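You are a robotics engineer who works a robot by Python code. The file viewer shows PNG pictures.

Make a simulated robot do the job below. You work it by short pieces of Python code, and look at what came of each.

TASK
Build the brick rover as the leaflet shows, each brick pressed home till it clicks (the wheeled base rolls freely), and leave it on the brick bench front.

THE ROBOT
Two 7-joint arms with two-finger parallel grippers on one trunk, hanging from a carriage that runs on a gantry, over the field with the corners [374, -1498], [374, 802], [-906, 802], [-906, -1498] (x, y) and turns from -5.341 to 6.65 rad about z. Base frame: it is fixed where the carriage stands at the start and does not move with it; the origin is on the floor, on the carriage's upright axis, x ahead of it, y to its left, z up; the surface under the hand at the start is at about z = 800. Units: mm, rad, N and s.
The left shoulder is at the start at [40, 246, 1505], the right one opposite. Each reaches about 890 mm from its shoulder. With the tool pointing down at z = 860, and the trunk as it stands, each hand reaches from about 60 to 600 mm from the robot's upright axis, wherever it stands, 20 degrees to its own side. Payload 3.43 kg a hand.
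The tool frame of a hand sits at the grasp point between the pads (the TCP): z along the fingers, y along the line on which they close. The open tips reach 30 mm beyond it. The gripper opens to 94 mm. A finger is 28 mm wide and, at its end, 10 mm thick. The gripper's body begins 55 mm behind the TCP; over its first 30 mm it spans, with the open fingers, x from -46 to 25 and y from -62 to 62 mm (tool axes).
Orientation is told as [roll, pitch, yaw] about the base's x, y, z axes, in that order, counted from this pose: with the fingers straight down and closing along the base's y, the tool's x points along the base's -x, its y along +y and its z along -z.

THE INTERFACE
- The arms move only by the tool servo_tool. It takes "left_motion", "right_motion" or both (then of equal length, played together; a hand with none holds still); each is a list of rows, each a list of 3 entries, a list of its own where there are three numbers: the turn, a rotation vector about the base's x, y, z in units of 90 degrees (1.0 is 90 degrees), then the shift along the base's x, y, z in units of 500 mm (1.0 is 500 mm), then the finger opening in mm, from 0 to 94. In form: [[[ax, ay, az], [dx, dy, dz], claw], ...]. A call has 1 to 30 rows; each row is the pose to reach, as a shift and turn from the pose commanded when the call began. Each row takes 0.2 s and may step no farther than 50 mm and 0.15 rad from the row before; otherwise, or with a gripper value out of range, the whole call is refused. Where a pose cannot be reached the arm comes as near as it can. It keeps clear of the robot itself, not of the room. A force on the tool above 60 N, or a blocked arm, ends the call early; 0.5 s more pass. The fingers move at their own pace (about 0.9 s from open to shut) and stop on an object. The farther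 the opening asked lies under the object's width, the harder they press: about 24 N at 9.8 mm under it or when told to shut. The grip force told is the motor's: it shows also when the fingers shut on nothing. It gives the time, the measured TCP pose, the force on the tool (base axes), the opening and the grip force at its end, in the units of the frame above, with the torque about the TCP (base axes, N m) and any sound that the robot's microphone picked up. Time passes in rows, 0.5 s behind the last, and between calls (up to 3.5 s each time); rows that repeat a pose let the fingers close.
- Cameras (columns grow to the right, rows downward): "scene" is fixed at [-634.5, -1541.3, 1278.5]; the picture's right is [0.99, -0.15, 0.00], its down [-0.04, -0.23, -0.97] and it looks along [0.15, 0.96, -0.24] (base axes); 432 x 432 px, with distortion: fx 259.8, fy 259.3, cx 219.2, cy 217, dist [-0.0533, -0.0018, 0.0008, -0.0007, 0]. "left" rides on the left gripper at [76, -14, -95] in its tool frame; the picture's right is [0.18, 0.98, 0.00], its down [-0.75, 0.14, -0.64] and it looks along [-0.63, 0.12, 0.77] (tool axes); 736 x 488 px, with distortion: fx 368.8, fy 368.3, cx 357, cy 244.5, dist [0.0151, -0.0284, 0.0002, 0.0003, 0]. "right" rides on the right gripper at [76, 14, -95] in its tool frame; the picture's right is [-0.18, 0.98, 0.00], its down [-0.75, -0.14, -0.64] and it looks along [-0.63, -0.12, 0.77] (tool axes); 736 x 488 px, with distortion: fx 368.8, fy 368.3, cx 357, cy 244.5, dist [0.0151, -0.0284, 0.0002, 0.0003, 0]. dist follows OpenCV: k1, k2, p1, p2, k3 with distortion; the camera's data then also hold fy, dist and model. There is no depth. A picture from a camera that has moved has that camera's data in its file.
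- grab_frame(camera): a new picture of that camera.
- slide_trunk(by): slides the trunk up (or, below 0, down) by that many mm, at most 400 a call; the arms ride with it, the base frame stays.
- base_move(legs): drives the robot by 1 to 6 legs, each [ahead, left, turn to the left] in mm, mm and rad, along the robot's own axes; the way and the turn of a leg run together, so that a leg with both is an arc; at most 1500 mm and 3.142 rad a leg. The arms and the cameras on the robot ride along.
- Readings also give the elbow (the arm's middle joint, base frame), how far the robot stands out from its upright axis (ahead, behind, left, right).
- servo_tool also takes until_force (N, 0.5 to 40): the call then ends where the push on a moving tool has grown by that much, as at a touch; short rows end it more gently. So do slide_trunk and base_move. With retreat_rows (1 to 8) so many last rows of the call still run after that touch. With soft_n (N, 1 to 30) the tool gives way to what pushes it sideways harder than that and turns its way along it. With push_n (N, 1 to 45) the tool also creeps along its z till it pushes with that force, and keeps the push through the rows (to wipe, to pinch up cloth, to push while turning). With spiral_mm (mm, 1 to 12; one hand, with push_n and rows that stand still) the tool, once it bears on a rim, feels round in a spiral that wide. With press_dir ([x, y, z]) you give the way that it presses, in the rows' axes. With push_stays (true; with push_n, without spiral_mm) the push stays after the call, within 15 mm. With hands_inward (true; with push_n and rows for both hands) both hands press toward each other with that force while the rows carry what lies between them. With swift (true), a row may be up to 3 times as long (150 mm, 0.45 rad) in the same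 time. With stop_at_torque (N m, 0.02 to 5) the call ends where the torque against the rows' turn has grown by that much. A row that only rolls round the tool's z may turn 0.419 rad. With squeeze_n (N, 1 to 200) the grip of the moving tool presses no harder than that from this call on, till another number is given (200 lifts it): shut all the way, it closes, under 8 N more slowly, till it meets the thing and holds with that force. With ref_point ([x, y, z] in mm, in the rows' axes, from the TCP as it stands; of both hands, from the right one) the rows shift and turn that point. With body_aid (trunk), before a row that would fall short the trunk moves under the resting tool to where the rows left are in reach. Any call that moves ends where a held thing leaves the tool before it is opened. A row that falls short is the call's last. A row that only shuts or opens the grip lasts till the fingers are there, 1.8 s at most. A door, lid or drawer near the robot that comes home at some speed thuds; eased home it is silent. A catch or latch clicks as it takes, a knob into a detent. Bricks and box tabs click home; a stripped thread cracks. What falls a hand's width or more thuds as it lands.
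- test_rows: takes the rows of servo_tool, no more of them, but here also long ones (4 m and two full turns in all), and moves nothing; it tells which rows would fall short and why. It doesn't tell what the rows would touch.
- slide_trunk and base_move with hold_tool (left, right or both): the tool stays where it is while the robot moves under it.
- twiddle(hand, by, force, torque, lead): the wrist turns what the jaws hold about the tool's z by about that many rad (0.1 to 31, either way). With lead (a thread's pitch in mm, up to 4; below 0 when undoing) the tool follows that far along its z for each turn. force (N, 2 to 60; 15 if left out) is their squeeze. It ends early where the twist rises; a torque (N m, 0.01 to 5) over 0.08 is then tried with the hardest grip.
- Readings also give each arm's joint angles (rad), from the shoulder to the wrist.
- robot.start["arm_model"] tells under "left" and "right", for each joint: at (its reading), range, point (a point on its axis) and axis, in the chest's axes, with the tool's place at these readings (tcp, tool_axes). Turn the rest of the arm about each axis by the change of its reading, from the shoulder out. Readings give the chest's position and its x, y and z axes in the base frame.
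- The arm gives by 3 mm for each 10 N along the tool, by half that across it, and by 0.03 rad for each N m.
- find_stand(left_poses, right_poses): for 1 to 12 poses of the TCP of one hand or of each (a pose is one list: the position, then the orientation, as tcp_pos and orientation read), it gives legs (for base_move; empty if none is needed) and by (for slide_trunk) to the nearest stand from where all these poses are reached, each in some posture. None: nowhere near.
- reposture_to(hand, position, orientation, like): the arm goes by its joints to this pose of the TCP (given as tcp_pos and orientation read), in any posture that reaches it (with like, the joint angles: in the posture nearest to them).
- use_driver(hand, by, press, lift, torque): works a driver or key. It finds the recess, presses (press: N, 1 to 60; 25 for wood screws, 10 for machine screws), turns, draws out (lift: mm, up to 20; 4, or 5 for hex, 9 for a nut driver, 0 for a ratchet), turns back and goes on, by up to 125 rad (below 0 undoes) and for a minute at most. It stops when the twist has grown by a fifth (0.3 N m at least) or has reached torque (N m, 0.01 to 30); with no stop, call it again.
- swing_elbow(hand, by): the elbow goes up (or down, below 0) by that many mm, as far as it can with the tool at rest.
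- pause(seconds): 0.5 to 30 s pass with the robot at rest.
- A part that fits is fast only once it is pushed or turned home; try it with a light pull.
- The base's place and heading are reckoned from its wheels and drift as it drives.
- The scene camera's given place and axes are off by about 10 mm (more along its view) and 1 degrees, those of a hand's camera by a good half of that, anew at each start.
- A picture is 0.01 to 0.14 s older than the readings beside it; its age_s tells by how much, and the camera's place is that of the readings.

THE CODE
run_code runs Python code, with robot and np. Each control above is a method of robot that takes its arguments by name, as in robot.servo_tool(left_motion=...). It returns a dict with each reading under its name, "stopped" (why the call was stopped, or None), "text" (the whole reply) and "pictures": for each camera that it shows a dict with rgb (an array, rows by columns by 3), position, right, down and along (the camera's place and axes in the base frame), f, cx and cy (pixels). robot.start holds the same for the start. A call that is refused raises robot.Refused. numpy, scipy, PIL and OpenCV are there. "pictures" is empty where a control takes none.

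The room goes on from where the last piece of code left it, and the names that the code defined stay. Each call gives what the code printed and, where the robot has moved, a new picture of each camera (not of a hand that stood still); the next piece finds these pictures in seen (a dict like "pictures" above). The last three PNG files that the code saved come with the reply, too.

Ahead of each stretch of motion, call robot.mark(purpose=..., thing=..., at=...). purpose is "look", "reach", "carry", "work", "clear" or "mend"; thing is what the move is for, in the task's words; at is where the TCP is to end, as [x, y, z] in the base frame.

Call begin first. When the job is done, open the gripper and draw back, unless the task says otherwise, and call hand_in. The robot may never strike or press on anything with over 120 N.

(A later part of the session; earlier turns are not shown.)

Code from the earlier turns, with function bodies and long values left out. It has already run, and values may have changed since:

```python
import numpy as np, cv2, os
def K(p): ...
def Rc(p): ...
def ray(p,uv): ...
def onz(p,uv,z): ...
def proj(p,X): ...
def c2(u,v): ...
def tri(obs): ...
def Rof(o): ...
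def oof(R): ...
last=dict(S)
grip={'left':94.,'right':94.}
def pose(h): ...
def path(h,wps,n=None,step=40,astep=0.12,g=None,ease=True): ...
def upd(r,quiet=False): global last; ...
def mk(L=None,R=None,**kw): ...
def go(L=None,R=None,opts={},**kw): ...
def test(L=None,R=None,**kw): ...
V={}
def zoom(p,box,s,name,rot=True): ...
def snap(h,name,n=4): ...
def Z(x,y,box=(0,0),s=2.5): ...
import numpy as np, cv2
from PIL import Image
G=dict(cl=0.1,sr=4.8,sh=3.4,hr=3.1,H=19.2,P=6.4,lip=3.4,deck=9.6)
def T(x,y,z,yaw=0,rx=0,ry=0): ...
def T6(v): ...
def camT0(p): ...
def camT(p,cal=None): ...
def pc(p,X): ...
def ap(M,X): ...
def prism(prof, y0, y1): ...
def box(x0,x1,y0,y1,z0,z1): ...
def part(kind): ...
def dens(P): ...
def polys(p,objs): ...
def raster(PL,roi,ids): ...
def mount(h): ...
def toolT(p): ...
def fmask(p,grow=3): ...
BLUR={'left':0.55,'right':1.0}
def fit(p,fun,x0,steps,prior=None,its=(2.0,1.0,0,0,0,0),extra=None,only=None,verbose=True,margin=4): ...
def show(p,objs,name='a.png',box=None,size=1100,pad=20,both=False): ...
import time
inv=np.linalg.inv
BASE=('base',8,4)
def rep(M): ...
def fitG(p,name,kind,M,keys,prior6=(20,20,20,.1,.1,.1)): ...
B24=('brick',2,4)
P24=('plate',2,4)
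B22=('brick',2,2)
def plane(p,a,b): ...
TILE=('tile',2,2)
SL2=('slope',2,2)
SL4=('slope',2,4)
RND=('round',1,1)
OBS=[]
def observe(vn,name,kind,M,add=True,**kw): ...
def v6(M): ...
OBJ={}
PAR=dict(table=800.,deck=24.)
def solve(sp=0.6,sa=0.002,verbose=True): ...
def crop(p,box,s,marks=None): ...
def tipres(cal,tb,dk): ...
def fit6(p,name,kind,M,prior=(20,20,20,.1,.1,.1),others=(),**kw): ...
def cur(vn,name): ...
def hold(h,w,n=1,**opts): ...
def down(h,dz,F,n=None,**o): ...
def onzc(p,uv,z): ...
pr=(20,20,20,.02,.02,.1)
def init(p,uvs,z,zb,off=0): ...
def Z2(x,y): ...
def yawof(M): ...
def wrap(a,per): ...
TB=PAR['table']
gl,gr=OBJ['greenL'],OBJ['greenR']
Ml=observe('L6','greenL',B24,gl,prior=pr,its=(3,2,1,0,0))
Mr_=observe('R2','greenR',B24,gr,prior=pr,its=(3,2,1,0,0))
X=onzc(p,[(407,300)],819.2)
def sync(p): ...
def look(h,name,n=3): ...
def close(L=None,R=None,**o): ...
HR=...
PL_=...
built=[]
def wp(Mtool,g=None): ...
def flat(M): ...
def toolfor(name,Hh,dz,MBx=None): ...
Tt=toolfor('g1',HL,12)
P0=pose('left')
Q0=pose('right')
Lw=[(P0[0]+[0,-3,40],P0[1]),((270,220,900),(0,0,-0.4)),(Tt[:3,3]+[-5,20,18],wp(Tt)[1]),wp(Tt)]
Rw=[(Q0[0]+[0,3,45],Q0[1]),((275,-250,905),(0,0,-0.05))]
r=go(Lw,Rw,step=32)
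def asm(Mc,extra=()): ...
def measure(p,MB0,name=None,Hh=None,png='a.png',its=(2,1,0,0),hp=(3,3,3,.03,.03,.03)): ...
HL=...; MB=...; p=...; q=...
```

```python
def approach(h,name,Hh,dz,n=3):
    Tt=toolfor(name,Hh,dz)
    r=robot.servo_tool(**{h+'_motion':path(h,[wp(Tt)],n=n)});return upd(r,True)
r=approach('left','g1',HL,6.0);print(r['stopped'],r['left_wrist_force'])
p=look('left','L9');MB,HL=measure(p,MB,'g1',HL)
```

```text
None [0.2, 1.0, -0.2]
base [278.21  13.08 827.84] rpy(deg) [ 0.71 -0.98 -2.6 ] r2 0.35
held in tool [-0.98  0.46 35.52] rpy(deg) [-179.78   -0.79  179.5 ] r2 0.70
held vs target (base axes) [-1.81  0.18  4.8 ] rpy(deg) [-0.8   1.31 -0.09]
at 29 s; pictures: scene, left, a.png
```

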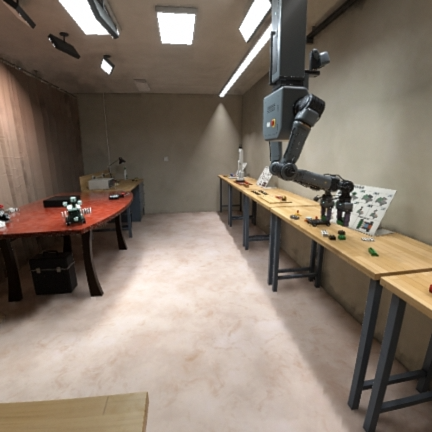

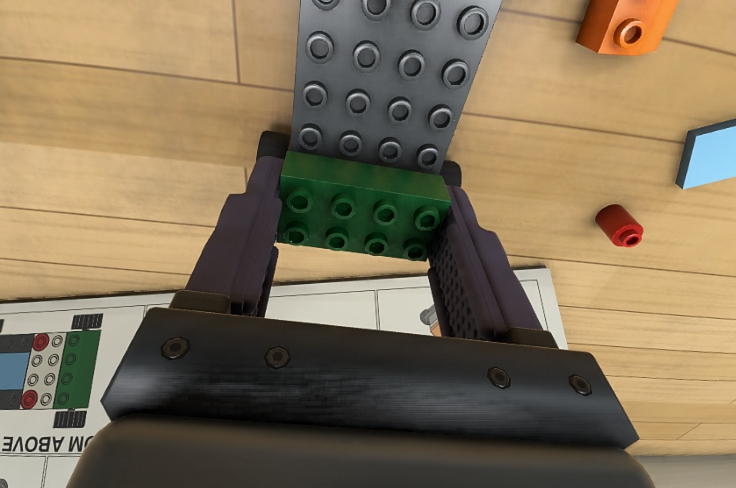

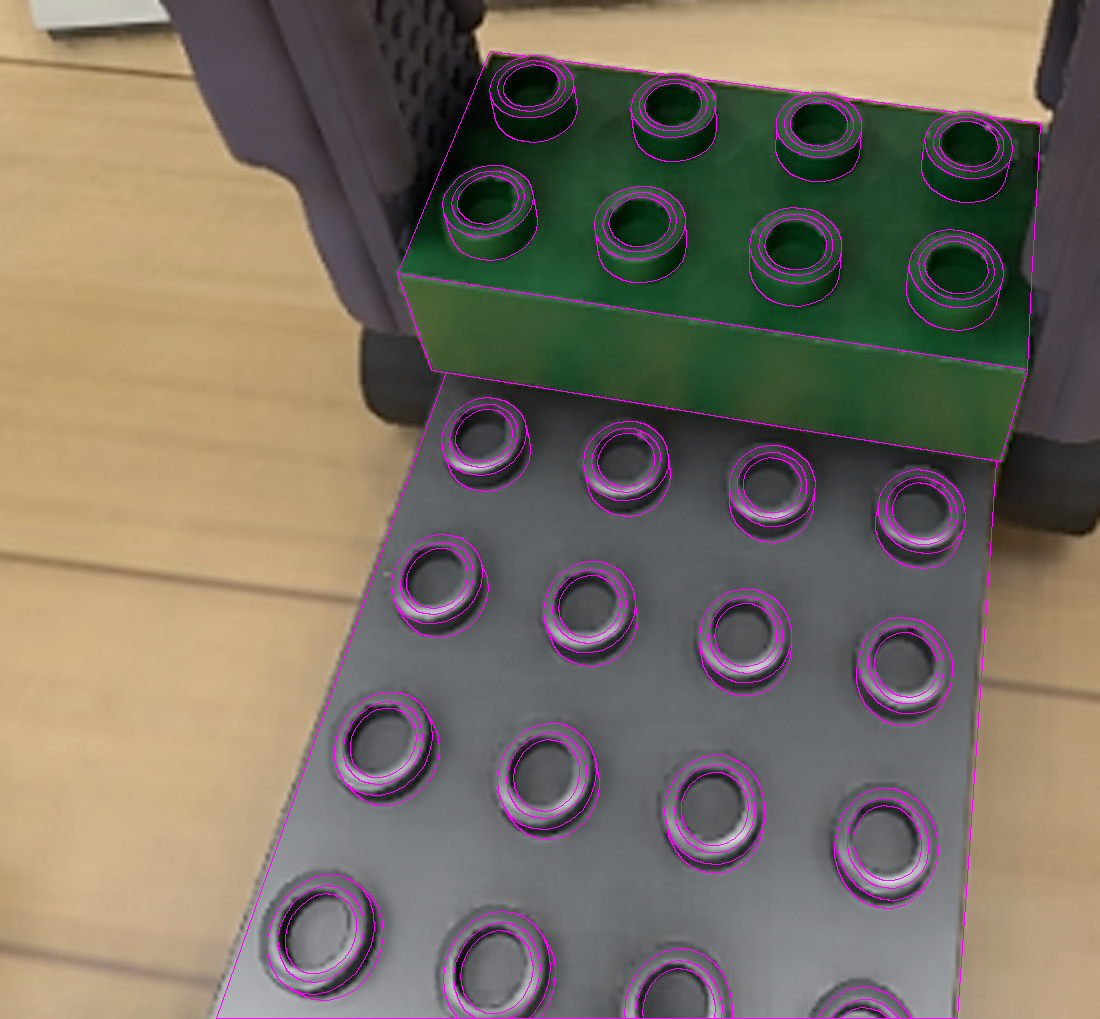

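```python
def measure(p,MB0,name=None,Hh=None,png='a.png',hp=(3,3,3,.03,.03,.03),rng=2.4,size=1000):
    C=inv(camT(p));Tl=toolT(p)
    kind=PL_[name][0] if name else None
    Mh=Tl@Hh if name else None;MBx=flat(MB0)
    def scene(MBx,Mh): return asm(C@MBx,[('held',kind,C@Mh)] if name else [])
    def fitH():
        order,L=scene(MBx,Mh)
        return fit6(p,'held',kind,Mh,prior=hp,others=[L[i] for i in order if L[i][0]!='held'],its=(0,0,0),verbose=False)
    if name: Mh=fitH()
    order,L=scene(MBx,Mh)
    def objs(M):
        Mc=C@M;LL=[('base',BASE,Mc)]+[(n,PL_[n][0],Mc@PL_[n][1]) for n in built]+([('held',kind,C@Mh)] if name else [])
        return [LL[i] for i in order]
    only=['base']+built
    sc=[]
    g=np.arange(-rng,rng+.01,0.8)
    for dx in g:
        for dy in g:
            sc.append((score(p,objs(MBx@T(dx,dy,0)),only),dx,dy))
    sc.sort(reverse=True);best=None;tried=[]
    for s,dx,dy in sc:
        if any(np.hypot(dx-a,dy-b)<1.3 for a,b in tried): continue
        tried.append((dx,dy));M0=MBx@T(dx,dy,0)
        x=fit(p,lambda x:objs(M0@T6(x)),np.zeros(6),[.2,.2,.3,.008,.005,.005],prior=(5,5,1.5,.006,.006,.03),only=only,its=(0,0,0),verbose=False)
        if best is None or fit.r2>best[0]: best=(fit.r2,M0@T6(x))
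        if len(tried)>=2: break
    r2,MBx=best
    if name: Mh=fitH()
    order,L=scene(MBx,Mh)
    if png: show(p,[L[i] for i in order],png,size=size,pad=15)
    print('base',rep(MBx),'r2 %.2f'%r2,'start',np.round(sc[0],2).tolist())
    if name:
        print('held in tool',rep(inv(Tl)@Mh),'r2 %.2f'%fit.r2)
        print('held vs target (base axes)',rep(T(*-PL_[name][1][:3,3])@inv(MBx)@Mh@inv(T(0,0,0,yawof(PL_[name][1])))))
        return MBx,inv(Tl)@Mh
    return MBx
def score(p,objs,only):
    PL=polys(p,objs);A=np.concatenate([P for l,P in PL if l[0] in only]);mg=4
    roi=(max(int(A[:,0].min())-8,0),max(int(A[:,1].min())-8,0),min(int(A[:,0].max())+9,736),min(int(A[:,1].max())+9,488))
    a,b,c,d=roi;sz=(c-a,d-b);ids={};L=raster(PL,roi,ids)[1::2,1::2]
    if score.k is not p: score.k=p;score.fm=fmask(p);I=p['rgb'].astype(np.float32).mean(2);score.I=I-0.92*cv2.GaussianBlur(I,(0,0),2.5)
    own=np.zeros(256,np.uint8)
    for l,k in ids.items(): own[k]=l[0] in only
    m=(cv2.dilate(own[L[::2,::2]],np.ones((9,9),np.uint8))*(1-score.fm[b:d,a:c]))>0
    n=len(ids)+1;yy,xx=np.indices(L.shape)
    cov=(np.bincount((((yy//2)*sz[0]+xx//2)*n+L).ravel(),minlength=sz[0]*sz[1]*n).reshape(sz[1],sz[0],n)/4).astype(np.float32)
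    cov=cv2.GaussianBlur(cov,(0,0),BLUR[p['hand']]);Am=(cov-0.92*cv2.GaussianBlur(cov,(0,0),2.5))[m];Y=score.I[b:d,a:c][m]
    C=np.linalg.solve(Am.T@Am+0.05*np.eye(n),Am.T@Y)
    return 1-np.mean((Y-Am@C)**2)/np.var(Y)
score.k=None
t0=time.time()
MB,HL=measure(p,T(277.31,11.32,828.2,np.radians(-2.54)),'g1',HL);print(time.time()-t0)
print(rep(toolT(V['L8'])),rep(toolT(V['L9'])))
```

```text
base [278.28  13.51 828.71] rpy(deg) [-0.01  0.15 -2.57] r2 0.68 start [0.55, 0.8, 2.4]
held in tool [-0.91  0.49 35.45] rpy(deg) [-179.7    -0.89  179.44] r2 0.69
held vs target (base axes) [-2.03 -0.31  4.91] rpy(deg) [-0.01  0.28 -0.04]
43.88922142982483
[326.56   8.01 875.19] rpy(deg) [-179.69   -0.11  177.39] [322.99  10.92 868.94] rpy(deg) [-179.69    0.46  176.83]
at 29 s; pictures: a.png
```

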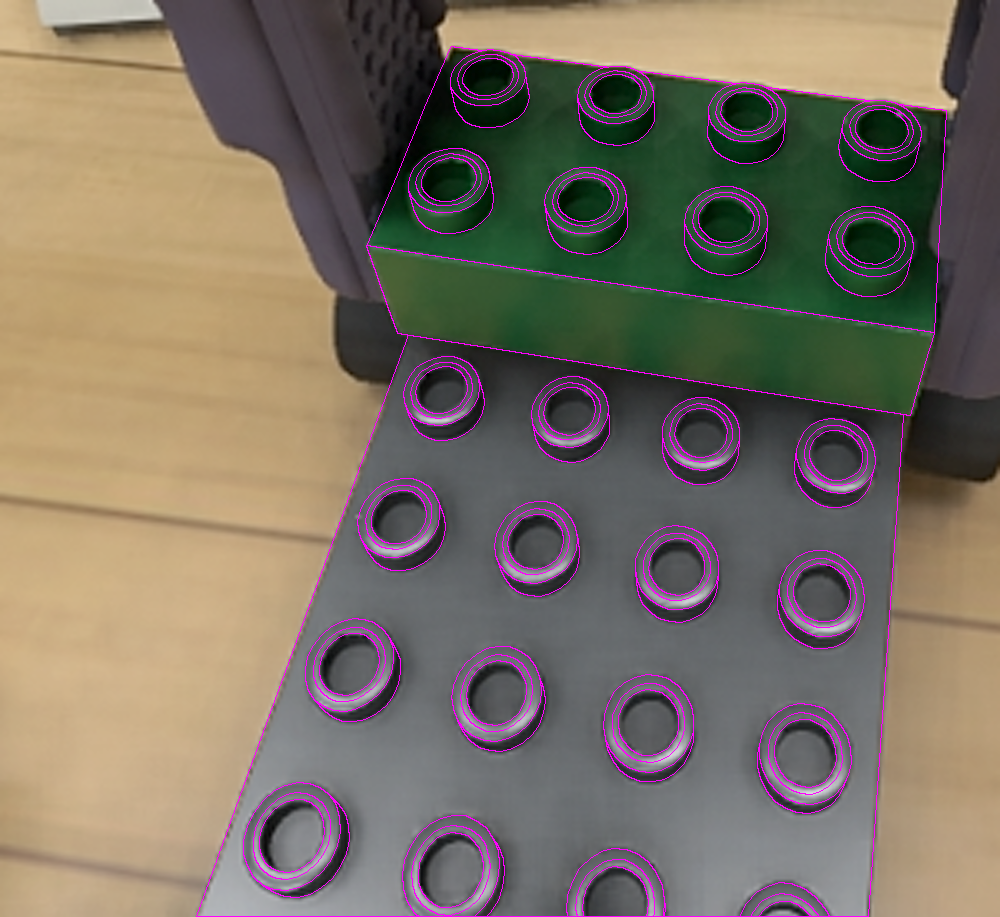

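```python
print(os.cpu_count())
def nudge(h,d,rv=(0,0,0),n=2,**o):
    d=np.array(d,float);rv=np.array(rv,float)
    rows=[[(rv*(i+1)/n/(np.pi/2)).tolist(),(d*(i+1)/n/500).tolist(),grip[h]] for i in range(n)]
    r=robot.servo_tool(**{h+'_motion':rows},**o);upd(r,True)
    print('stopped',r['stopped'],'pos',r[h+'_tcp_pos'],'F',r[h+'_wrist_force'],'T',r[h+'_ft_torque'],'w',r[h+'_grip_width'])
    known=('t:','left','right','trunk travel','robot x','stands out','chest','stopped')
    for ln in r['text'].split('\n'):
        if ln.strip() and not ln.startswith(known): print('  >',ln)
    return r
r=nudge('left',(1.9,0.2,0))
p=look('left','L10');MB,HL=measure(p,T(277.8,12,828.3,np.radians(-2.54)),'g1',HL,rng=1.6,png=None);print(rep(toolT(p)))
```

```text
2
stopped None pos [327.4, 10.3, 868.8] F [0.0, -0.1, -0.7] T [0.01, 0.01, 0.01] w 63.3
base [277.87  11.8  827.38] rpy(deg) [-0.2   0.1  -2.59] r2 0.69 start [0.47, 0.0, 0.0]
held in tool [-0.89  0.46 35.43] rpy(deg) [-179.77   -0.89  179.5 ] r2 0.69
held vs target (base axes) [ 0.35 -0.    4.76] rpy(deg) [ 0.1   0.37 -0.06]
[325.02   9.44 867.48] rpy(deg) [-179.67    0.42  176.86]
at 29 s; pictures: scene
```

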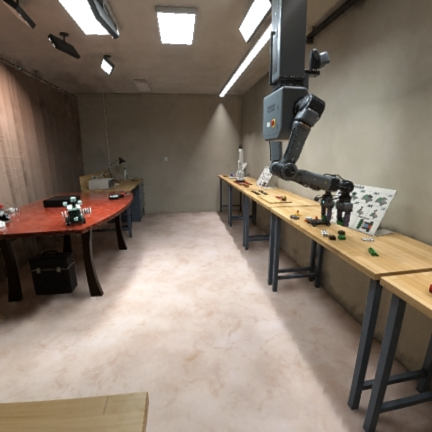

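```python
robot.mark(purpose="work",thing="green 2x4 brick",at=toolfor('g1',HL,0)[:3,3].tolist())
r=nudge('left',(-0.2,0,-13),n=9,until_force=22)
print(r['text'])
p=look('left','L11');MB,HL2=measure(p,MB,'g1',HL,rng=1.6);print(rep(toolT(p)))
```

```text
stopped stopped in row 9 (left hand): the force on the tool changed by as much as was asked; the commanded pose now lies on the row's line, as far along as the tool got pos [327.1, 9.2, 867.9] F [-0.6, -0.5, 1.1] T [0.04, 0.0, 0.04] w 63.3
t: 31.6
left_tcp_pos: [327.1, 9.2, 867.9]
left_orientation: [0.0, -0.008, -0.056]
left_wrist_force: [-0.6, -0.5, 1.1]
left_ft_torque: [0.04, 0.0, 0.04]
left_grip_width: 63.3
left_grip_force: 24.0
left_joint angles: [-0.051, -0.058, -0.677, 1.358, 0.353, -1.333, 0.274]
left_elbow: [45.3, 208.2, 1167.1]
right_tcp_pos: [275.2, -251.0, 907.2]
right_orientation: [0.001, -0.006, -0.056]
right_wrist_force: [0.4, -0.2, -0.6]
right_ft_torque: [-0.02, 0.0, 0.0]
right_grip_width: 63.2
right_grip_force: 24.5
right_joint angles: [-0.436, -0.047, -0.016, 1.848, 0.293, -1.4, -0.241]
right_elbow: [-75.9, -232.3, 1185.2]
left joints allow a turn about the tool's z of: [6.109, -0.698]
trunk travel left (down, up): [-738.0, 43.0]
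robot x, y, heading: [-0.7, 5.3, -0.001]
stands out: [375.0, 134.0, 312.0, 306.0]
chest position: [0.6, 1.1, 1504.1]
chest axes: [[1.0, -0.0001, 0.0001], [0.0001, 1.0, 0.0], [-0.0001, 0.0, 1.0]]
stopped in row 9 (left hand): the force on the tool changed by as much as was asked; the commanded pose now lies on the row's line, as far along as the tool got
base [279.62  12.93 828.47] rpy(deg) [ 0.4   0.61 -2.49] r2 0.25 start [0.18, 1.6, 1.6]
held in tool [-0.75  0.43 35.11] rpy(deg) [-179.65   -1.12  179.52] r2 0.70
held vs target (base axes) [-0.06 -0.97  4.91] rpy(deg) [-0.04 -0.06 -0.25]
[326.41   9.47 867.96] rpy(deg) [179.99   0.57 176.78]
at 32 s; pictures: scene, a.png
```

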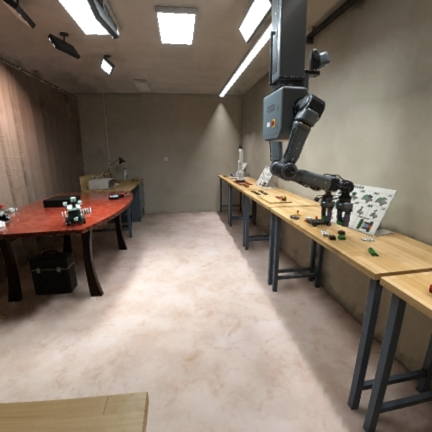

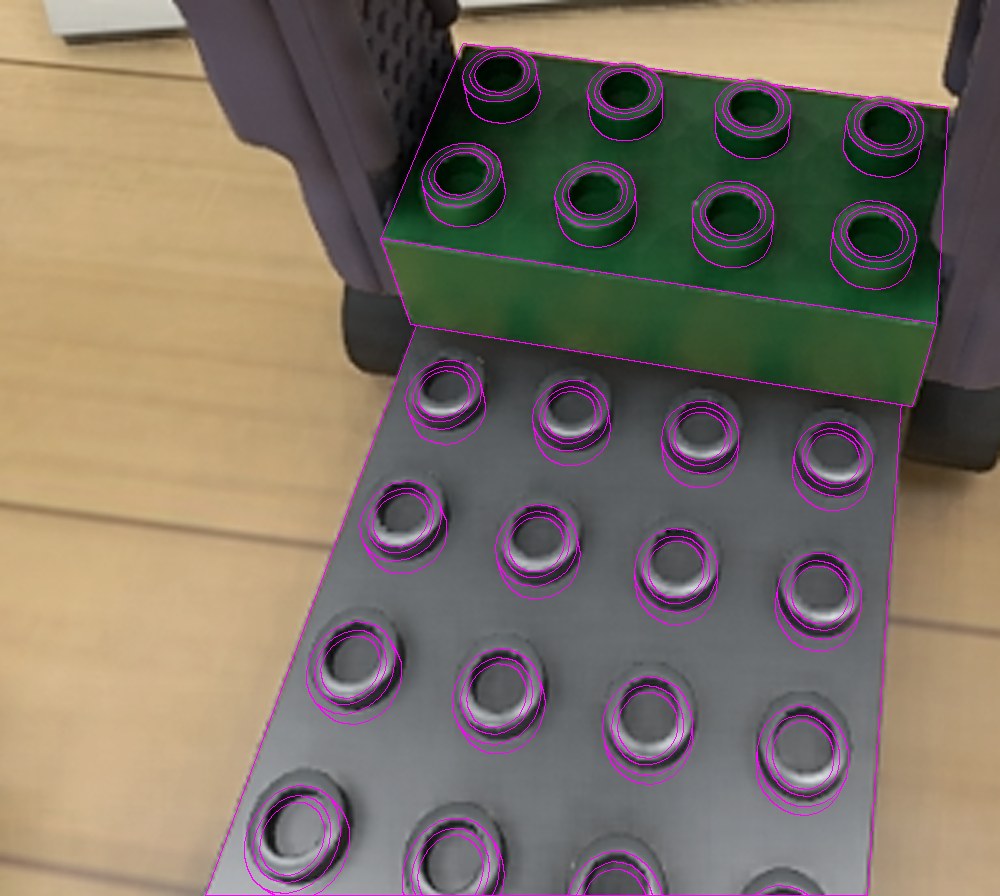

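```python
MB,HL2=measure(p,T(280.8,12.5,828.3,np.radians(-2.54)),'g1',HL,rng=1.6)
a=V['L10']['rgb'];b=V['L11']['rgb']
Image.fromarray(np.concatenate([crop(V['L10'],(230,60,490,280),3.5),crop(V['L11'],(230,60,490,280),3.5)],1)).save('b.png')
# how the bench moved in the picture (hand motion) against how the deck moved
def shift(a,b,box):
    x0,y0,x1,y1=box;A=a[y0:y1,x0:x1].astype(np.float32).mean(2);B=b[y0:y1,x0:x1].astype(np.float32).mean(2)
    W=np.eye(2,3,dtype=np.float32);cc,W=cv2.findTransformECC(A,B,W,cv2.MOTION_TRANSLATION,(3,100,1e-5),None,3);return np.round(W[:,2],2),round(cc,3)
print('deck',shift(a,b,(300,60,470,140)),'orange',shift(a,b,(560,5,690,80)),'red',shift(a,b,(580,190,660,260)),'leaflet',shift(a,b,(5,290,90,420)))
```

```text
base [280.92  12.89 829.27] rpy(deg) [-0.11  0.23 -2.65] r2 0.69 start [0.45, 0.0, 0.8]
held in tool [-0.72  0.41 35.1 ] rpy(deg) [-179.7    -1.13  179.59] r2 0.70
held vs target (base axes) [-1.34 -0.91  3.79] rpy(deg) [ 0.43  0.32 -0.16]
deck (array([1.6, 6.1], dtype=float32), 0.981) orange (array([ 4.9, -1.4], dtype=float32), 0.982) red (array([ 2.8, -0.6], dtype=float32), 0.998) leaflet (array([-0.4,  1.7], dtype=float32), 0.984)
at 32 s; pictures: a.png, b.png
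```

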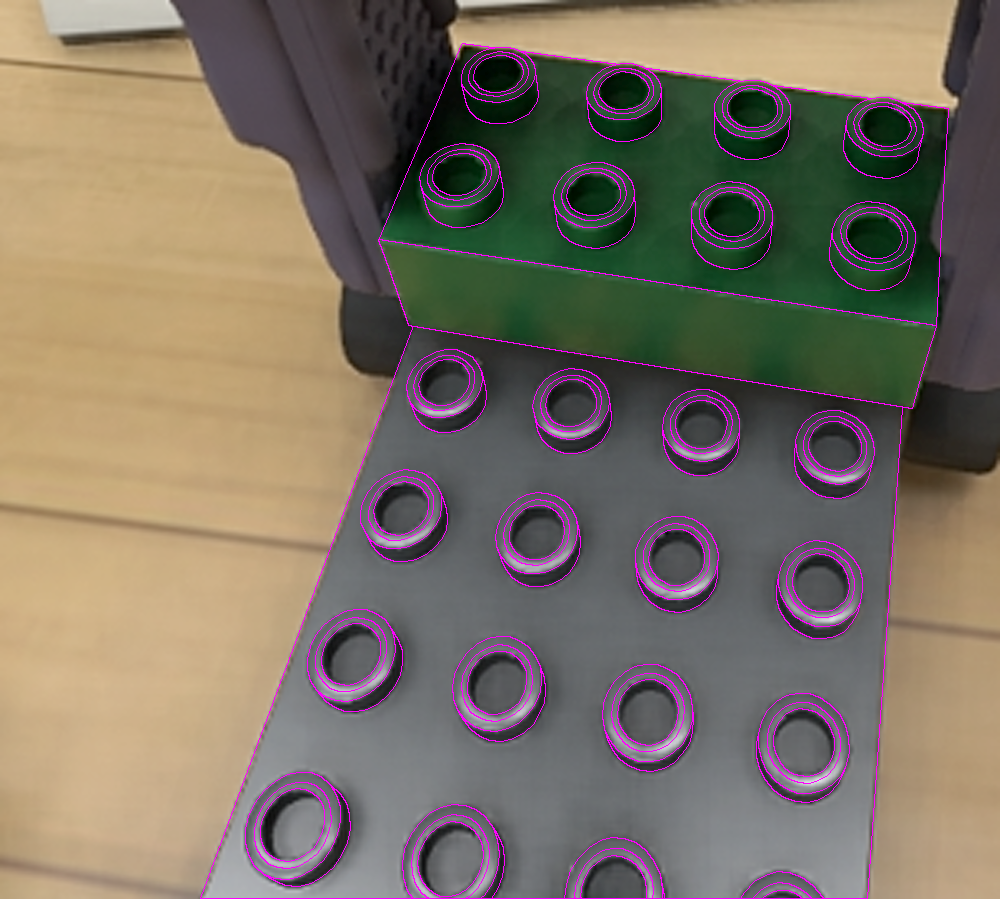

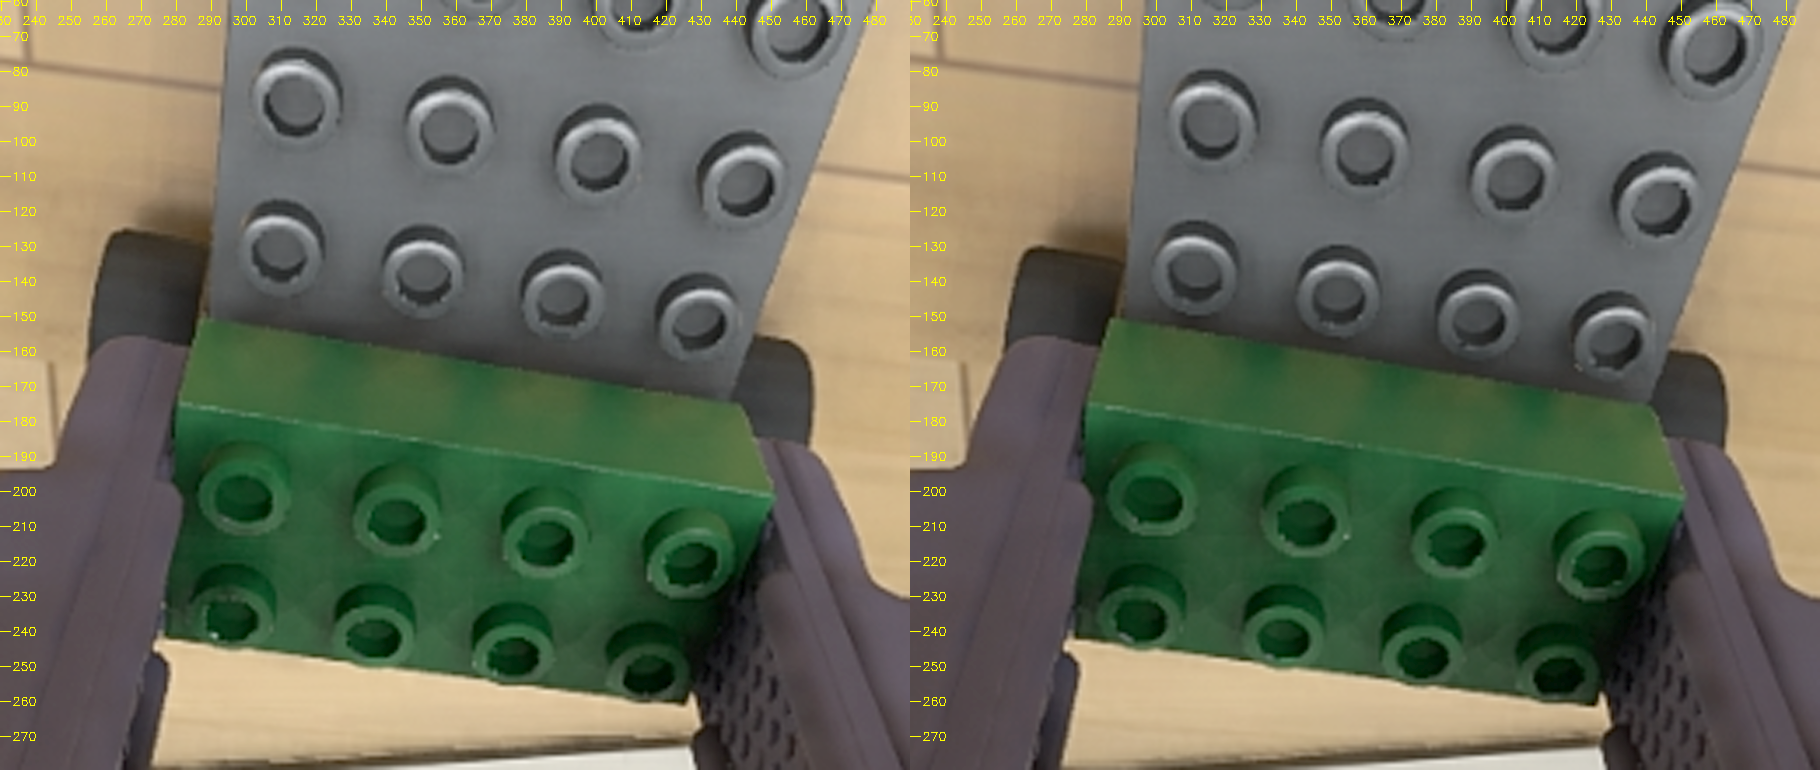

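```python
HL=HL2
robot.mark(purpose="mend",thing="green 2x4 brick",at=toolfor('g1',HL,5)[:3,3].tolist())
r=robot.servo_tool(left_motion=[[[0,0,0],[0,0,1.3/500],40],[[0,0,0],[1.2/500,0.8/500,1.3/500],40]]);upd(r,True);print(r['left_wrist_force'])
p=look('left','L12');MB,HL=measure(p,T(280.3,12,828.3,np.radians(-2.6)),'g1',HL,png=None);print(rep(toolT(p)))
```

```text
[-0.2, 0.3, -0.2]
base [281.    11.21 828.56] rpy(deg) [-0.08  0.11 -2.67] r2 0.68 start [0.61, 0.8, -0.8]
held in tool [-0.76  0.36 35.1 ] rpy(deg) [-179.81   -1.05  179.64] r2 0.70
held vs target (base axes) [-1.38  0.26  5.61] rpy(deg) [-0.34  0.41 -0.18]
[326.51   9.37 869.18] rpy(deg) [-179.39    0.55  176.8 ]
at 33 s; pictures: scene
```

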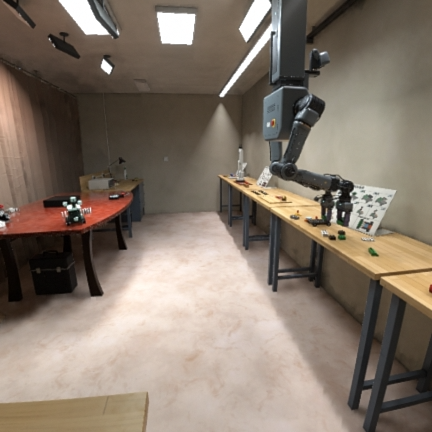

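```python
def handmove(a,b):
    # camera motion between two near views, from the bench and leaflet-free features tracked on z=table
    A=cv2.cvtColor(a['rgb'],cv2.COLOR_RGB2GRAY);B=cv2.cvtColor(b['rgb'],cv2.COLOR_RGB2GRAY)
    out=[]
    for nm,k in(('orange',SL2),('red1',RND)):
        Ma=fit6(a,nm,k,OBJ[nm],prior=(20,20,20,.005,.005,.005),its=(2,1,0,0),verbose=False)
        out.append(Ma)
    return out
for k in('L8','L9','L10','L11','L12'):
    p_=V[k];Ms=handmove(p_,p_)
    print(k,'tool rel orange',np.round(toolT(p_)[:3,3]-Ms[0][:3,3],2).tolist(),'rel red',np.round(toolT(p_)[:3,3]-Ms[1][:3,3],2).tolist())
for a_,b_ in(('L8','L9'),('L9','L10'),('L10','L11'),('L11','L12')):
    a=V[a_]['rgb'];b=V[b_]['rgb']
    print(a_,b_,'deck',shift(a,b,(300,60,470,140))[0].tolist(),'bench',shift(a,b,(150,20,280,110))[0].tolist(),'leaflet',shift(a,b,(5,290,90,420))[0].tolist())
print(r['left_joint angles'])
```

```text
L8 tool rel orange [84.64, -98.35, 79.86] rel red [-15.52, -150.95, 81.09]
L9 tool rel orange [81.07, -87.78, 61.86] rel red [-20.68, -150.91, 74.81]
L10 tool rel orange [82.46, -97.39, 72.79] rel red [-18.0, -150.38, 74.46]
L11 tool rel orange [83.54, -90.95, 64.17] rel red [-17.39, -151.35, 72.89]
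L12 tool rel orange [83.04, -96.81, 73.16] rel red [-17.64, -149.99, 75.33]
L8 L9 deck [11.359999656677246, 10.039999961853027] bench [-5.260000228881836, 14.569999694824219] leaflet [0.029999999329447746, 11.520000457763672]
L9 L10 deck [0.5099999904632568, 2.859999895095825] bench [-1.0399999618530273, -5.75] leaflet [-2.2699999809265137, -1.9600000381469727]
L10 L11 deck [1.6100000143051147, 6.050000190734863] bench [0.6700000166893005, -0.6299999952316284] leaflet [-0.41999998688697815, 1.7200000286102295]
L11 L12 deck [-3.619999885559082, -2.259999990463257] bench [-0.7699999809265137, -1.6799999475479126] leaflet [0.7200000286102295, -4.420000076293945]
[-0.061, -0.058, -0.661, 1.372, 0.344, -1.333, 0.267]
at 33 s; pictures: none, as the robot has not moved
```

```python
r=nudge('left',(1.2,-0.2,-0.9))
p=look('left','L13');MB,HL=measure(p,T(280.8,11.6,828.3,np.radians(-2.6)),'g1',HL,png=None,rng=1.6);print(rep(toolT(p)))
```

```text
stopped None pos [328.5, 9.9, 868.0] F [0.1, -0.4, -0.1] T [-0.03, 0.01, -0.01] w 63.3
base [280.24  11.2  828.68] rpy(deg) [-0.14  0.1  -2.63] r2 0.69 start [0.44, -0.8, 0.0]
held in tool [-0.66  0.41 35.01] rpy(deg) [-179.63   -1.16  179.53] r2 0.70
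held vs target (base axes) [-0.3   0.46  4.73] rpy(deg) [-0.06  0.42 -0.07]
[326.87   9.47 868.32] rpy(deg) [-179.43    0.64  176.83]
at 33 s; pictures: scene
```

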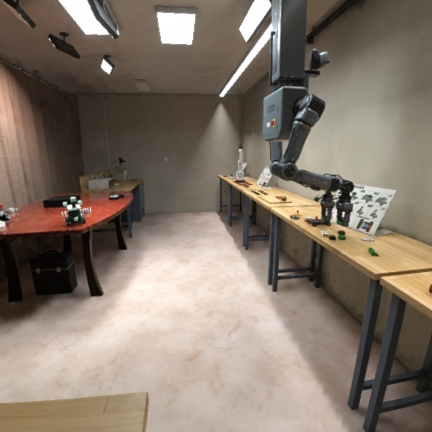

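```python
robot.mark(purpose="work",thing="green 2x4 brick",at=toolfor('g1',HL,0)[:3,3].tolist())
r=nudge('left',(0.1,-0.3,0),n=4,push_n=7,push_stays=True)
p=look('left','L14');MB,HL=measure(p,T(280.6,11.6,828.3,np.radians(-2.6)),'g1',HL,rng=2.4);print(rep(toolT(p)))
```

```text
stopped None pos [329.6, 10.0, 867.0] F [0.5, 1.9, 7.0] T [0.05, 0.05, -0.01] w 63.3
base [281.93  13.39 829.25] rpy(deg) [-0.08  0.23 -2.97] r2 0.69 start [0.47, 1.6, 2.4]
held in tool [-0.41  0.31 34.69] rpy(deg) [-179.82   -1.04  179.62] r2 0.69
held vs target (base axes) [0.01 0.05 3.33] rpy(deg) [-0.09  0.24  0.22]
[329.14  10.9  867.06] rpy(deg) [-179.65    0.56  176.88]
at 34 s; pictures: scene, a.png
```

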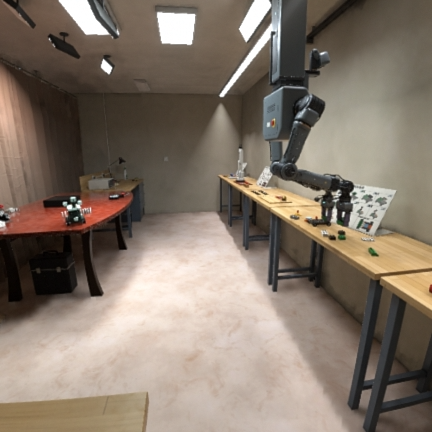

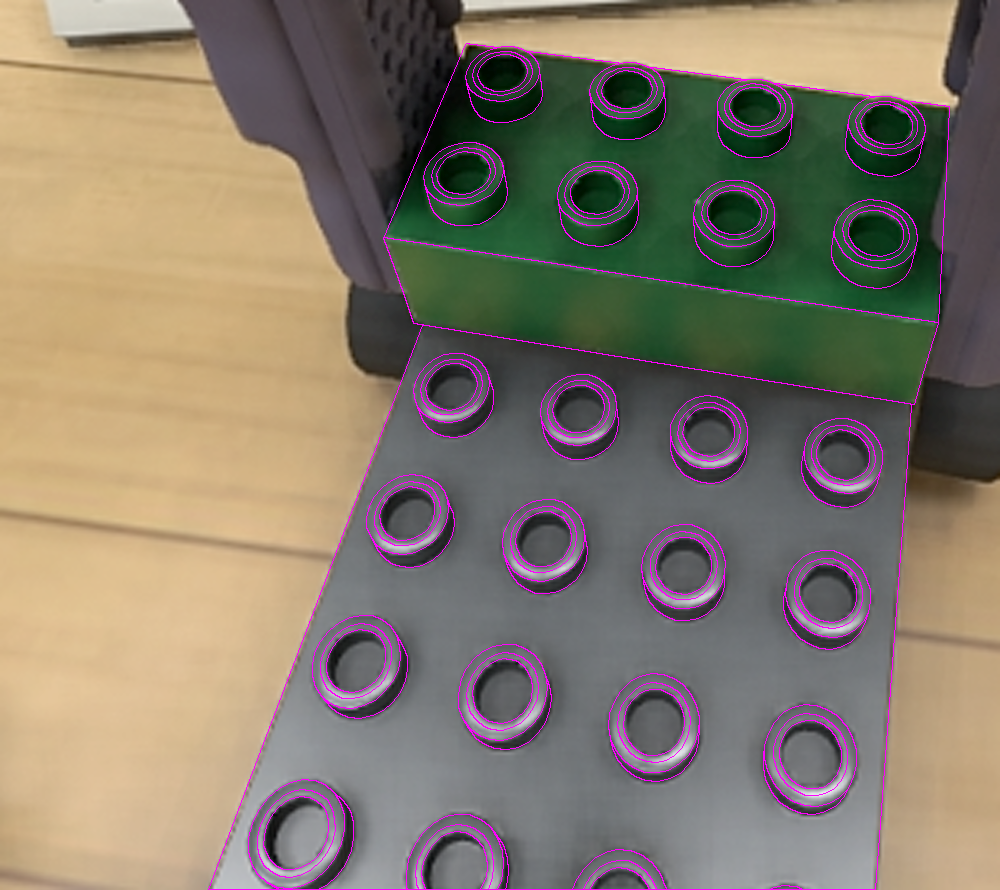

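```python
r=nudge('left',(0,0,0),n=5,push_n=32,push_stays=True)
p=look('left','L15');MB,HL=measure(p,MB,'g1',HL,rng=3.2);print(rep(toolT(p)))
```

```text
stopped None pos [333.5, 8.4, 862.1] F [0.5, 4.1, 28.7] T [0.28, 0.03, -0.03] w 63.4
  > heard: click
base [285.17  11.93 828.77] rpy(deg) [-0.08  0.17 -2.89] r2 0.70 start [0.54, 3.2, -1.6]
held in tool [-0.75  0.38 33.75] rpy(deg) [-179.8    -1.56  179.63] r2 0.71
held vs target (base axes) [ 0.43  0.08 -0.48] rpy(deg) [0.16 0.57 0.17]
[332.29   9.32 861.87] rpy(deg) [-179.89    0.82  176.91]
at 35 s; pictures: scene, left, a.png
```

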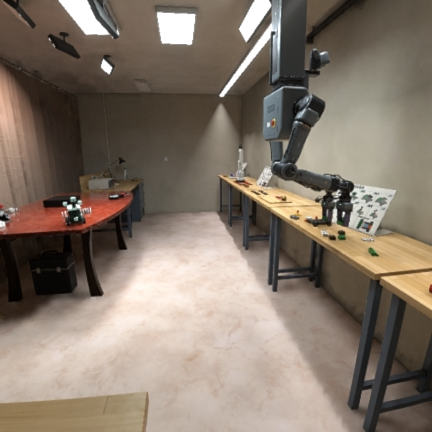

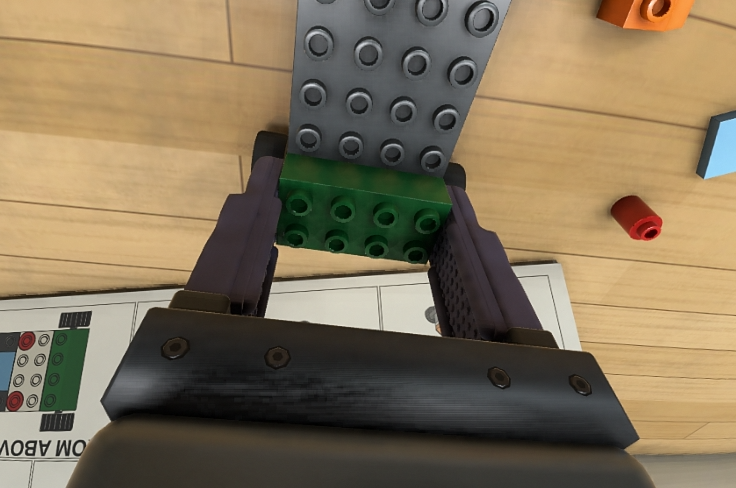

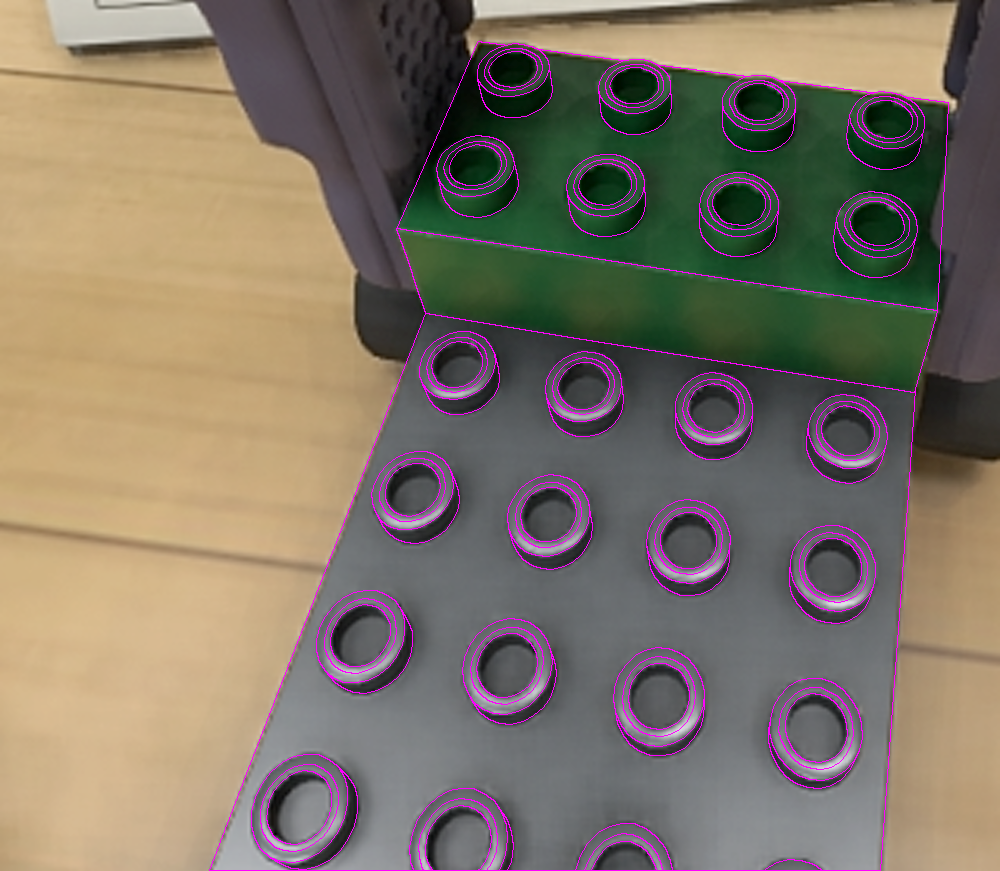

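```python
built.append('g1')
robot.mark(purpose="clear",thing="green 2x4 brick",at=[330,9,900])
r=nudge('left',(0,0,0),n=4,push_n=1.5)
if abs(r['left_wrist_force'][2])<6:
    r=close(L=76)
    p=look('left','L16');MB=measure(p,MB@T(-3,0,0),rng=3.2);print(rep(toolT(p)))
```

```text
stopped None pos [328.8, 10.1, 861.8] F [0.2, 1.2, 2.5] T [0.16, -0.02, -0.01] w 63.3
t 37.2 stopped None
  left [327.6, 10.7, 860.6] [-0.001, -0.006, -0.056] F [0.0, -0.4, 0.8] T [0.03, -0.01, 0.03] w 76.3 0.0
  right [275.8, -250.4, 907.6] [0.001, -0.006, -0.056] F [-0.2, -0.1, 0.4] T [0.01, 0.01, 0.02] w 63.2 24.3
  > left joints allow a turn about the tool's z of: [6.109, -0.524]
base [280.14  12.54 829.57] rpy(deg) [-0.15  0.11 -3.04] r2 0.66 start [0.46, -1.6, 0.8]
[326.62  10.35 861.5 ] rpy(deg) [-179.9     0.47  176.81]
at 37 s; pictures: scene, left, a.png
```

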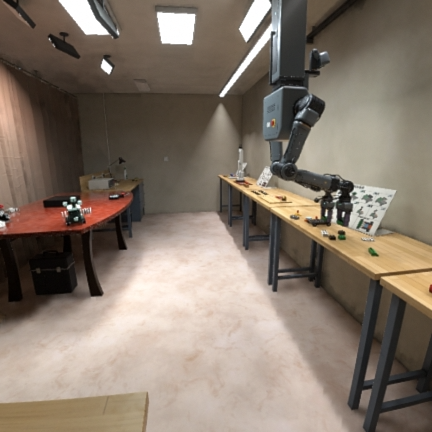

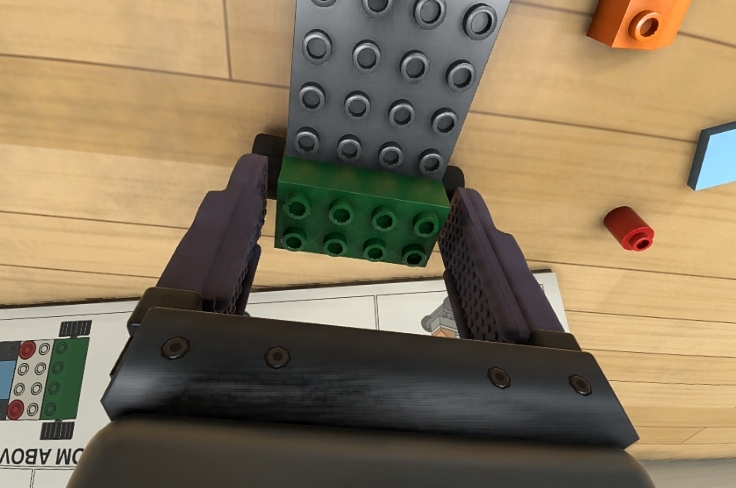

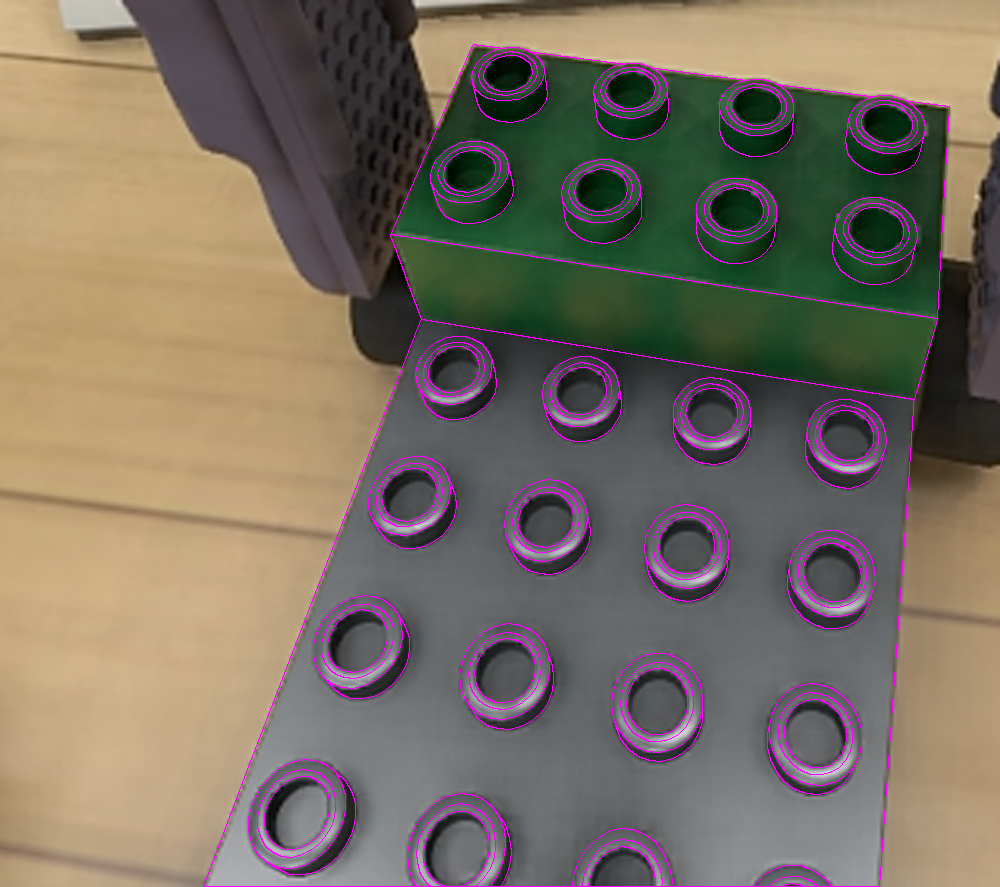

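```python
MB=T(280.5,12.0,828.3,np.radians(-3.0))
solve(verbose=False)
q=look('right','R5')
HR=inv(toolT(q))@fit6(q,'held',B24,toolT(q)@HR,prior=(3,3,3,.03,.03,.03),its=(0,0,0));print(rep(HR))
gy=OBJ['grey'];yg=yawof(gy)-np.pi/2
P0=pose('left')
Lw=[(P0[0]+[0,0,38],P0[1],76),((260,130,905),(0,0,-0.6),60),((gy[0,3],gy[1,3]-3,885),(0,0,yg),48),((gy[0,3],gy[1,3],864),(0,0,yg),48)]
Tt=toolfor('g2',HR,12,MB@T(-4,0,0))
Rw=[((277,-215,908),(0,0,-0.05)),((284,-60,905),(0,0,-0.05)),(Tt[:3,3]+[-3,-5,14],wp(Tt)[1]),wp(Tt)]
a=mk(Lw,Rw,step=25)
for l_,r_ in zip(a['left_motion'],a['right_motion']): print(np.round(P0[0]+np.array(l_[1])*500),np.round(pose('right')[0]+np.array(r_[1])*500))
test(Lw,Rw,step=25)
```

```text
fit [ 0.085  0.016  0.372 -0.006  0.006 -0.003] sd [0.009 0.015 0.037 0.001 0.001 0.001] last [ 0.    0.01  0.05  0.    0.   -0.  ] rms 4.3 r2 0.81
[-0.52 -0.49 35.56] rpy(deg) [-179.97   -0.46 -179.79]
[327.  10. 878.] [ 275. -239.  907.]
[327.  10. 895.] [ 276. -226.  908.]
[326.  11. 900.] [ 277. -211.  908.]
[323.  19. 902.] [ 278. -195.  908.]
[315.  34. 903.] [ 279. -178.  908.]
[304.  55. 904.] [ 280. -160.  908.]
[291.  80. 904.] [ 280. -142.  907.]
[277. 104. 905.] [ 281. -123.  907.]
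[264. 125. 905.] [ 282. -104.  906.]
[251. 140. 905.] [283. -85. 906.]
[235. 155. 903.] [284. -67. 905.]
[220. 169. 901.] [285. -48. 904.]
[206. 181. 897.] [286. -29. 902.]
[196. 190. 892.] [287. -11. 898.]
[191. 196. 887.] [288.   1. 894.]
[191. 199. 879.] [289.   8. 888.]
[191. 200. 864.] [292.  12. 876.]
every row is in reach
at 37 s; pictures: scene
```

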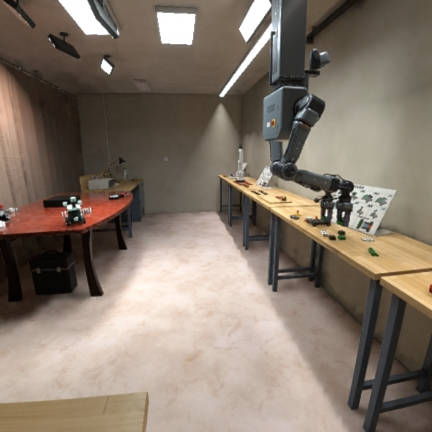

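```python
robot.mark(purpose="carry",thing="second green 2x4 brick",at=Tt[:3,3].tolist())
r=go(Lw,Rw,step=25)
if not r['stopped']:
    q=look('right','R6');p=look('left','L17')
    MB,HR=measure(q,MB,'g2',HR,rng=3.2)
    Mg=observe('L17','grey',B24,gy,prior=pr,its=(3,2,1,0,0));show(p,[('g',B24,inv(camT(p))@Mg)],'b.png',size=600)
```

```text
t 41.2 stopped None
  left [191.6, 201.4, 862.7] [-0.004, 0.004, -1.163] F [-0.5, 0.4, -0.2] T [0.03, -0.02, -0.02] w 48.1 0.2
  right [292.6, 13.6, 875.7] [-0.001, -0.007, -0.047] F [-0.2, -0.1, 0.2] T [-0.03, 0.0, 0.0] w 63.2 23.8
  > left joints allow a turn about the tool's z of: [4.538, -1.745]
  > right joints allow a turn about the tool's z of: [0.349, -6.283]
base [280.69  12.65 828.13] rpy(deg) [-0.14  0.33 -3.02] r2 0.65 start [0.59, -0.0, 0.8]
held in tool [-0.03 -0.33 34.2 ] rpy(deg) [-179.85    0.74 -179.89] r2 0.68
held vs target (base axes) [-4.54  1.22 12.95] rpy(deg) [ 0.1  -1.49  0.18]
fit [ 0.939 -0.473 -0.27  -0.002  0.005 -0.001] sd [0.011 0.009 0.092 0.001 0.002 0.001] last [ 0.01 -0.01 -0.01  0.    0.   -0.  ] rms 7.2 r2 0.77
   L17 grey [191.46 200.78 796.16] rpy(deg) [-0.14  0.26 23.05]
at 41 s; pictures: scene, right, left, a.png, b.png
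```

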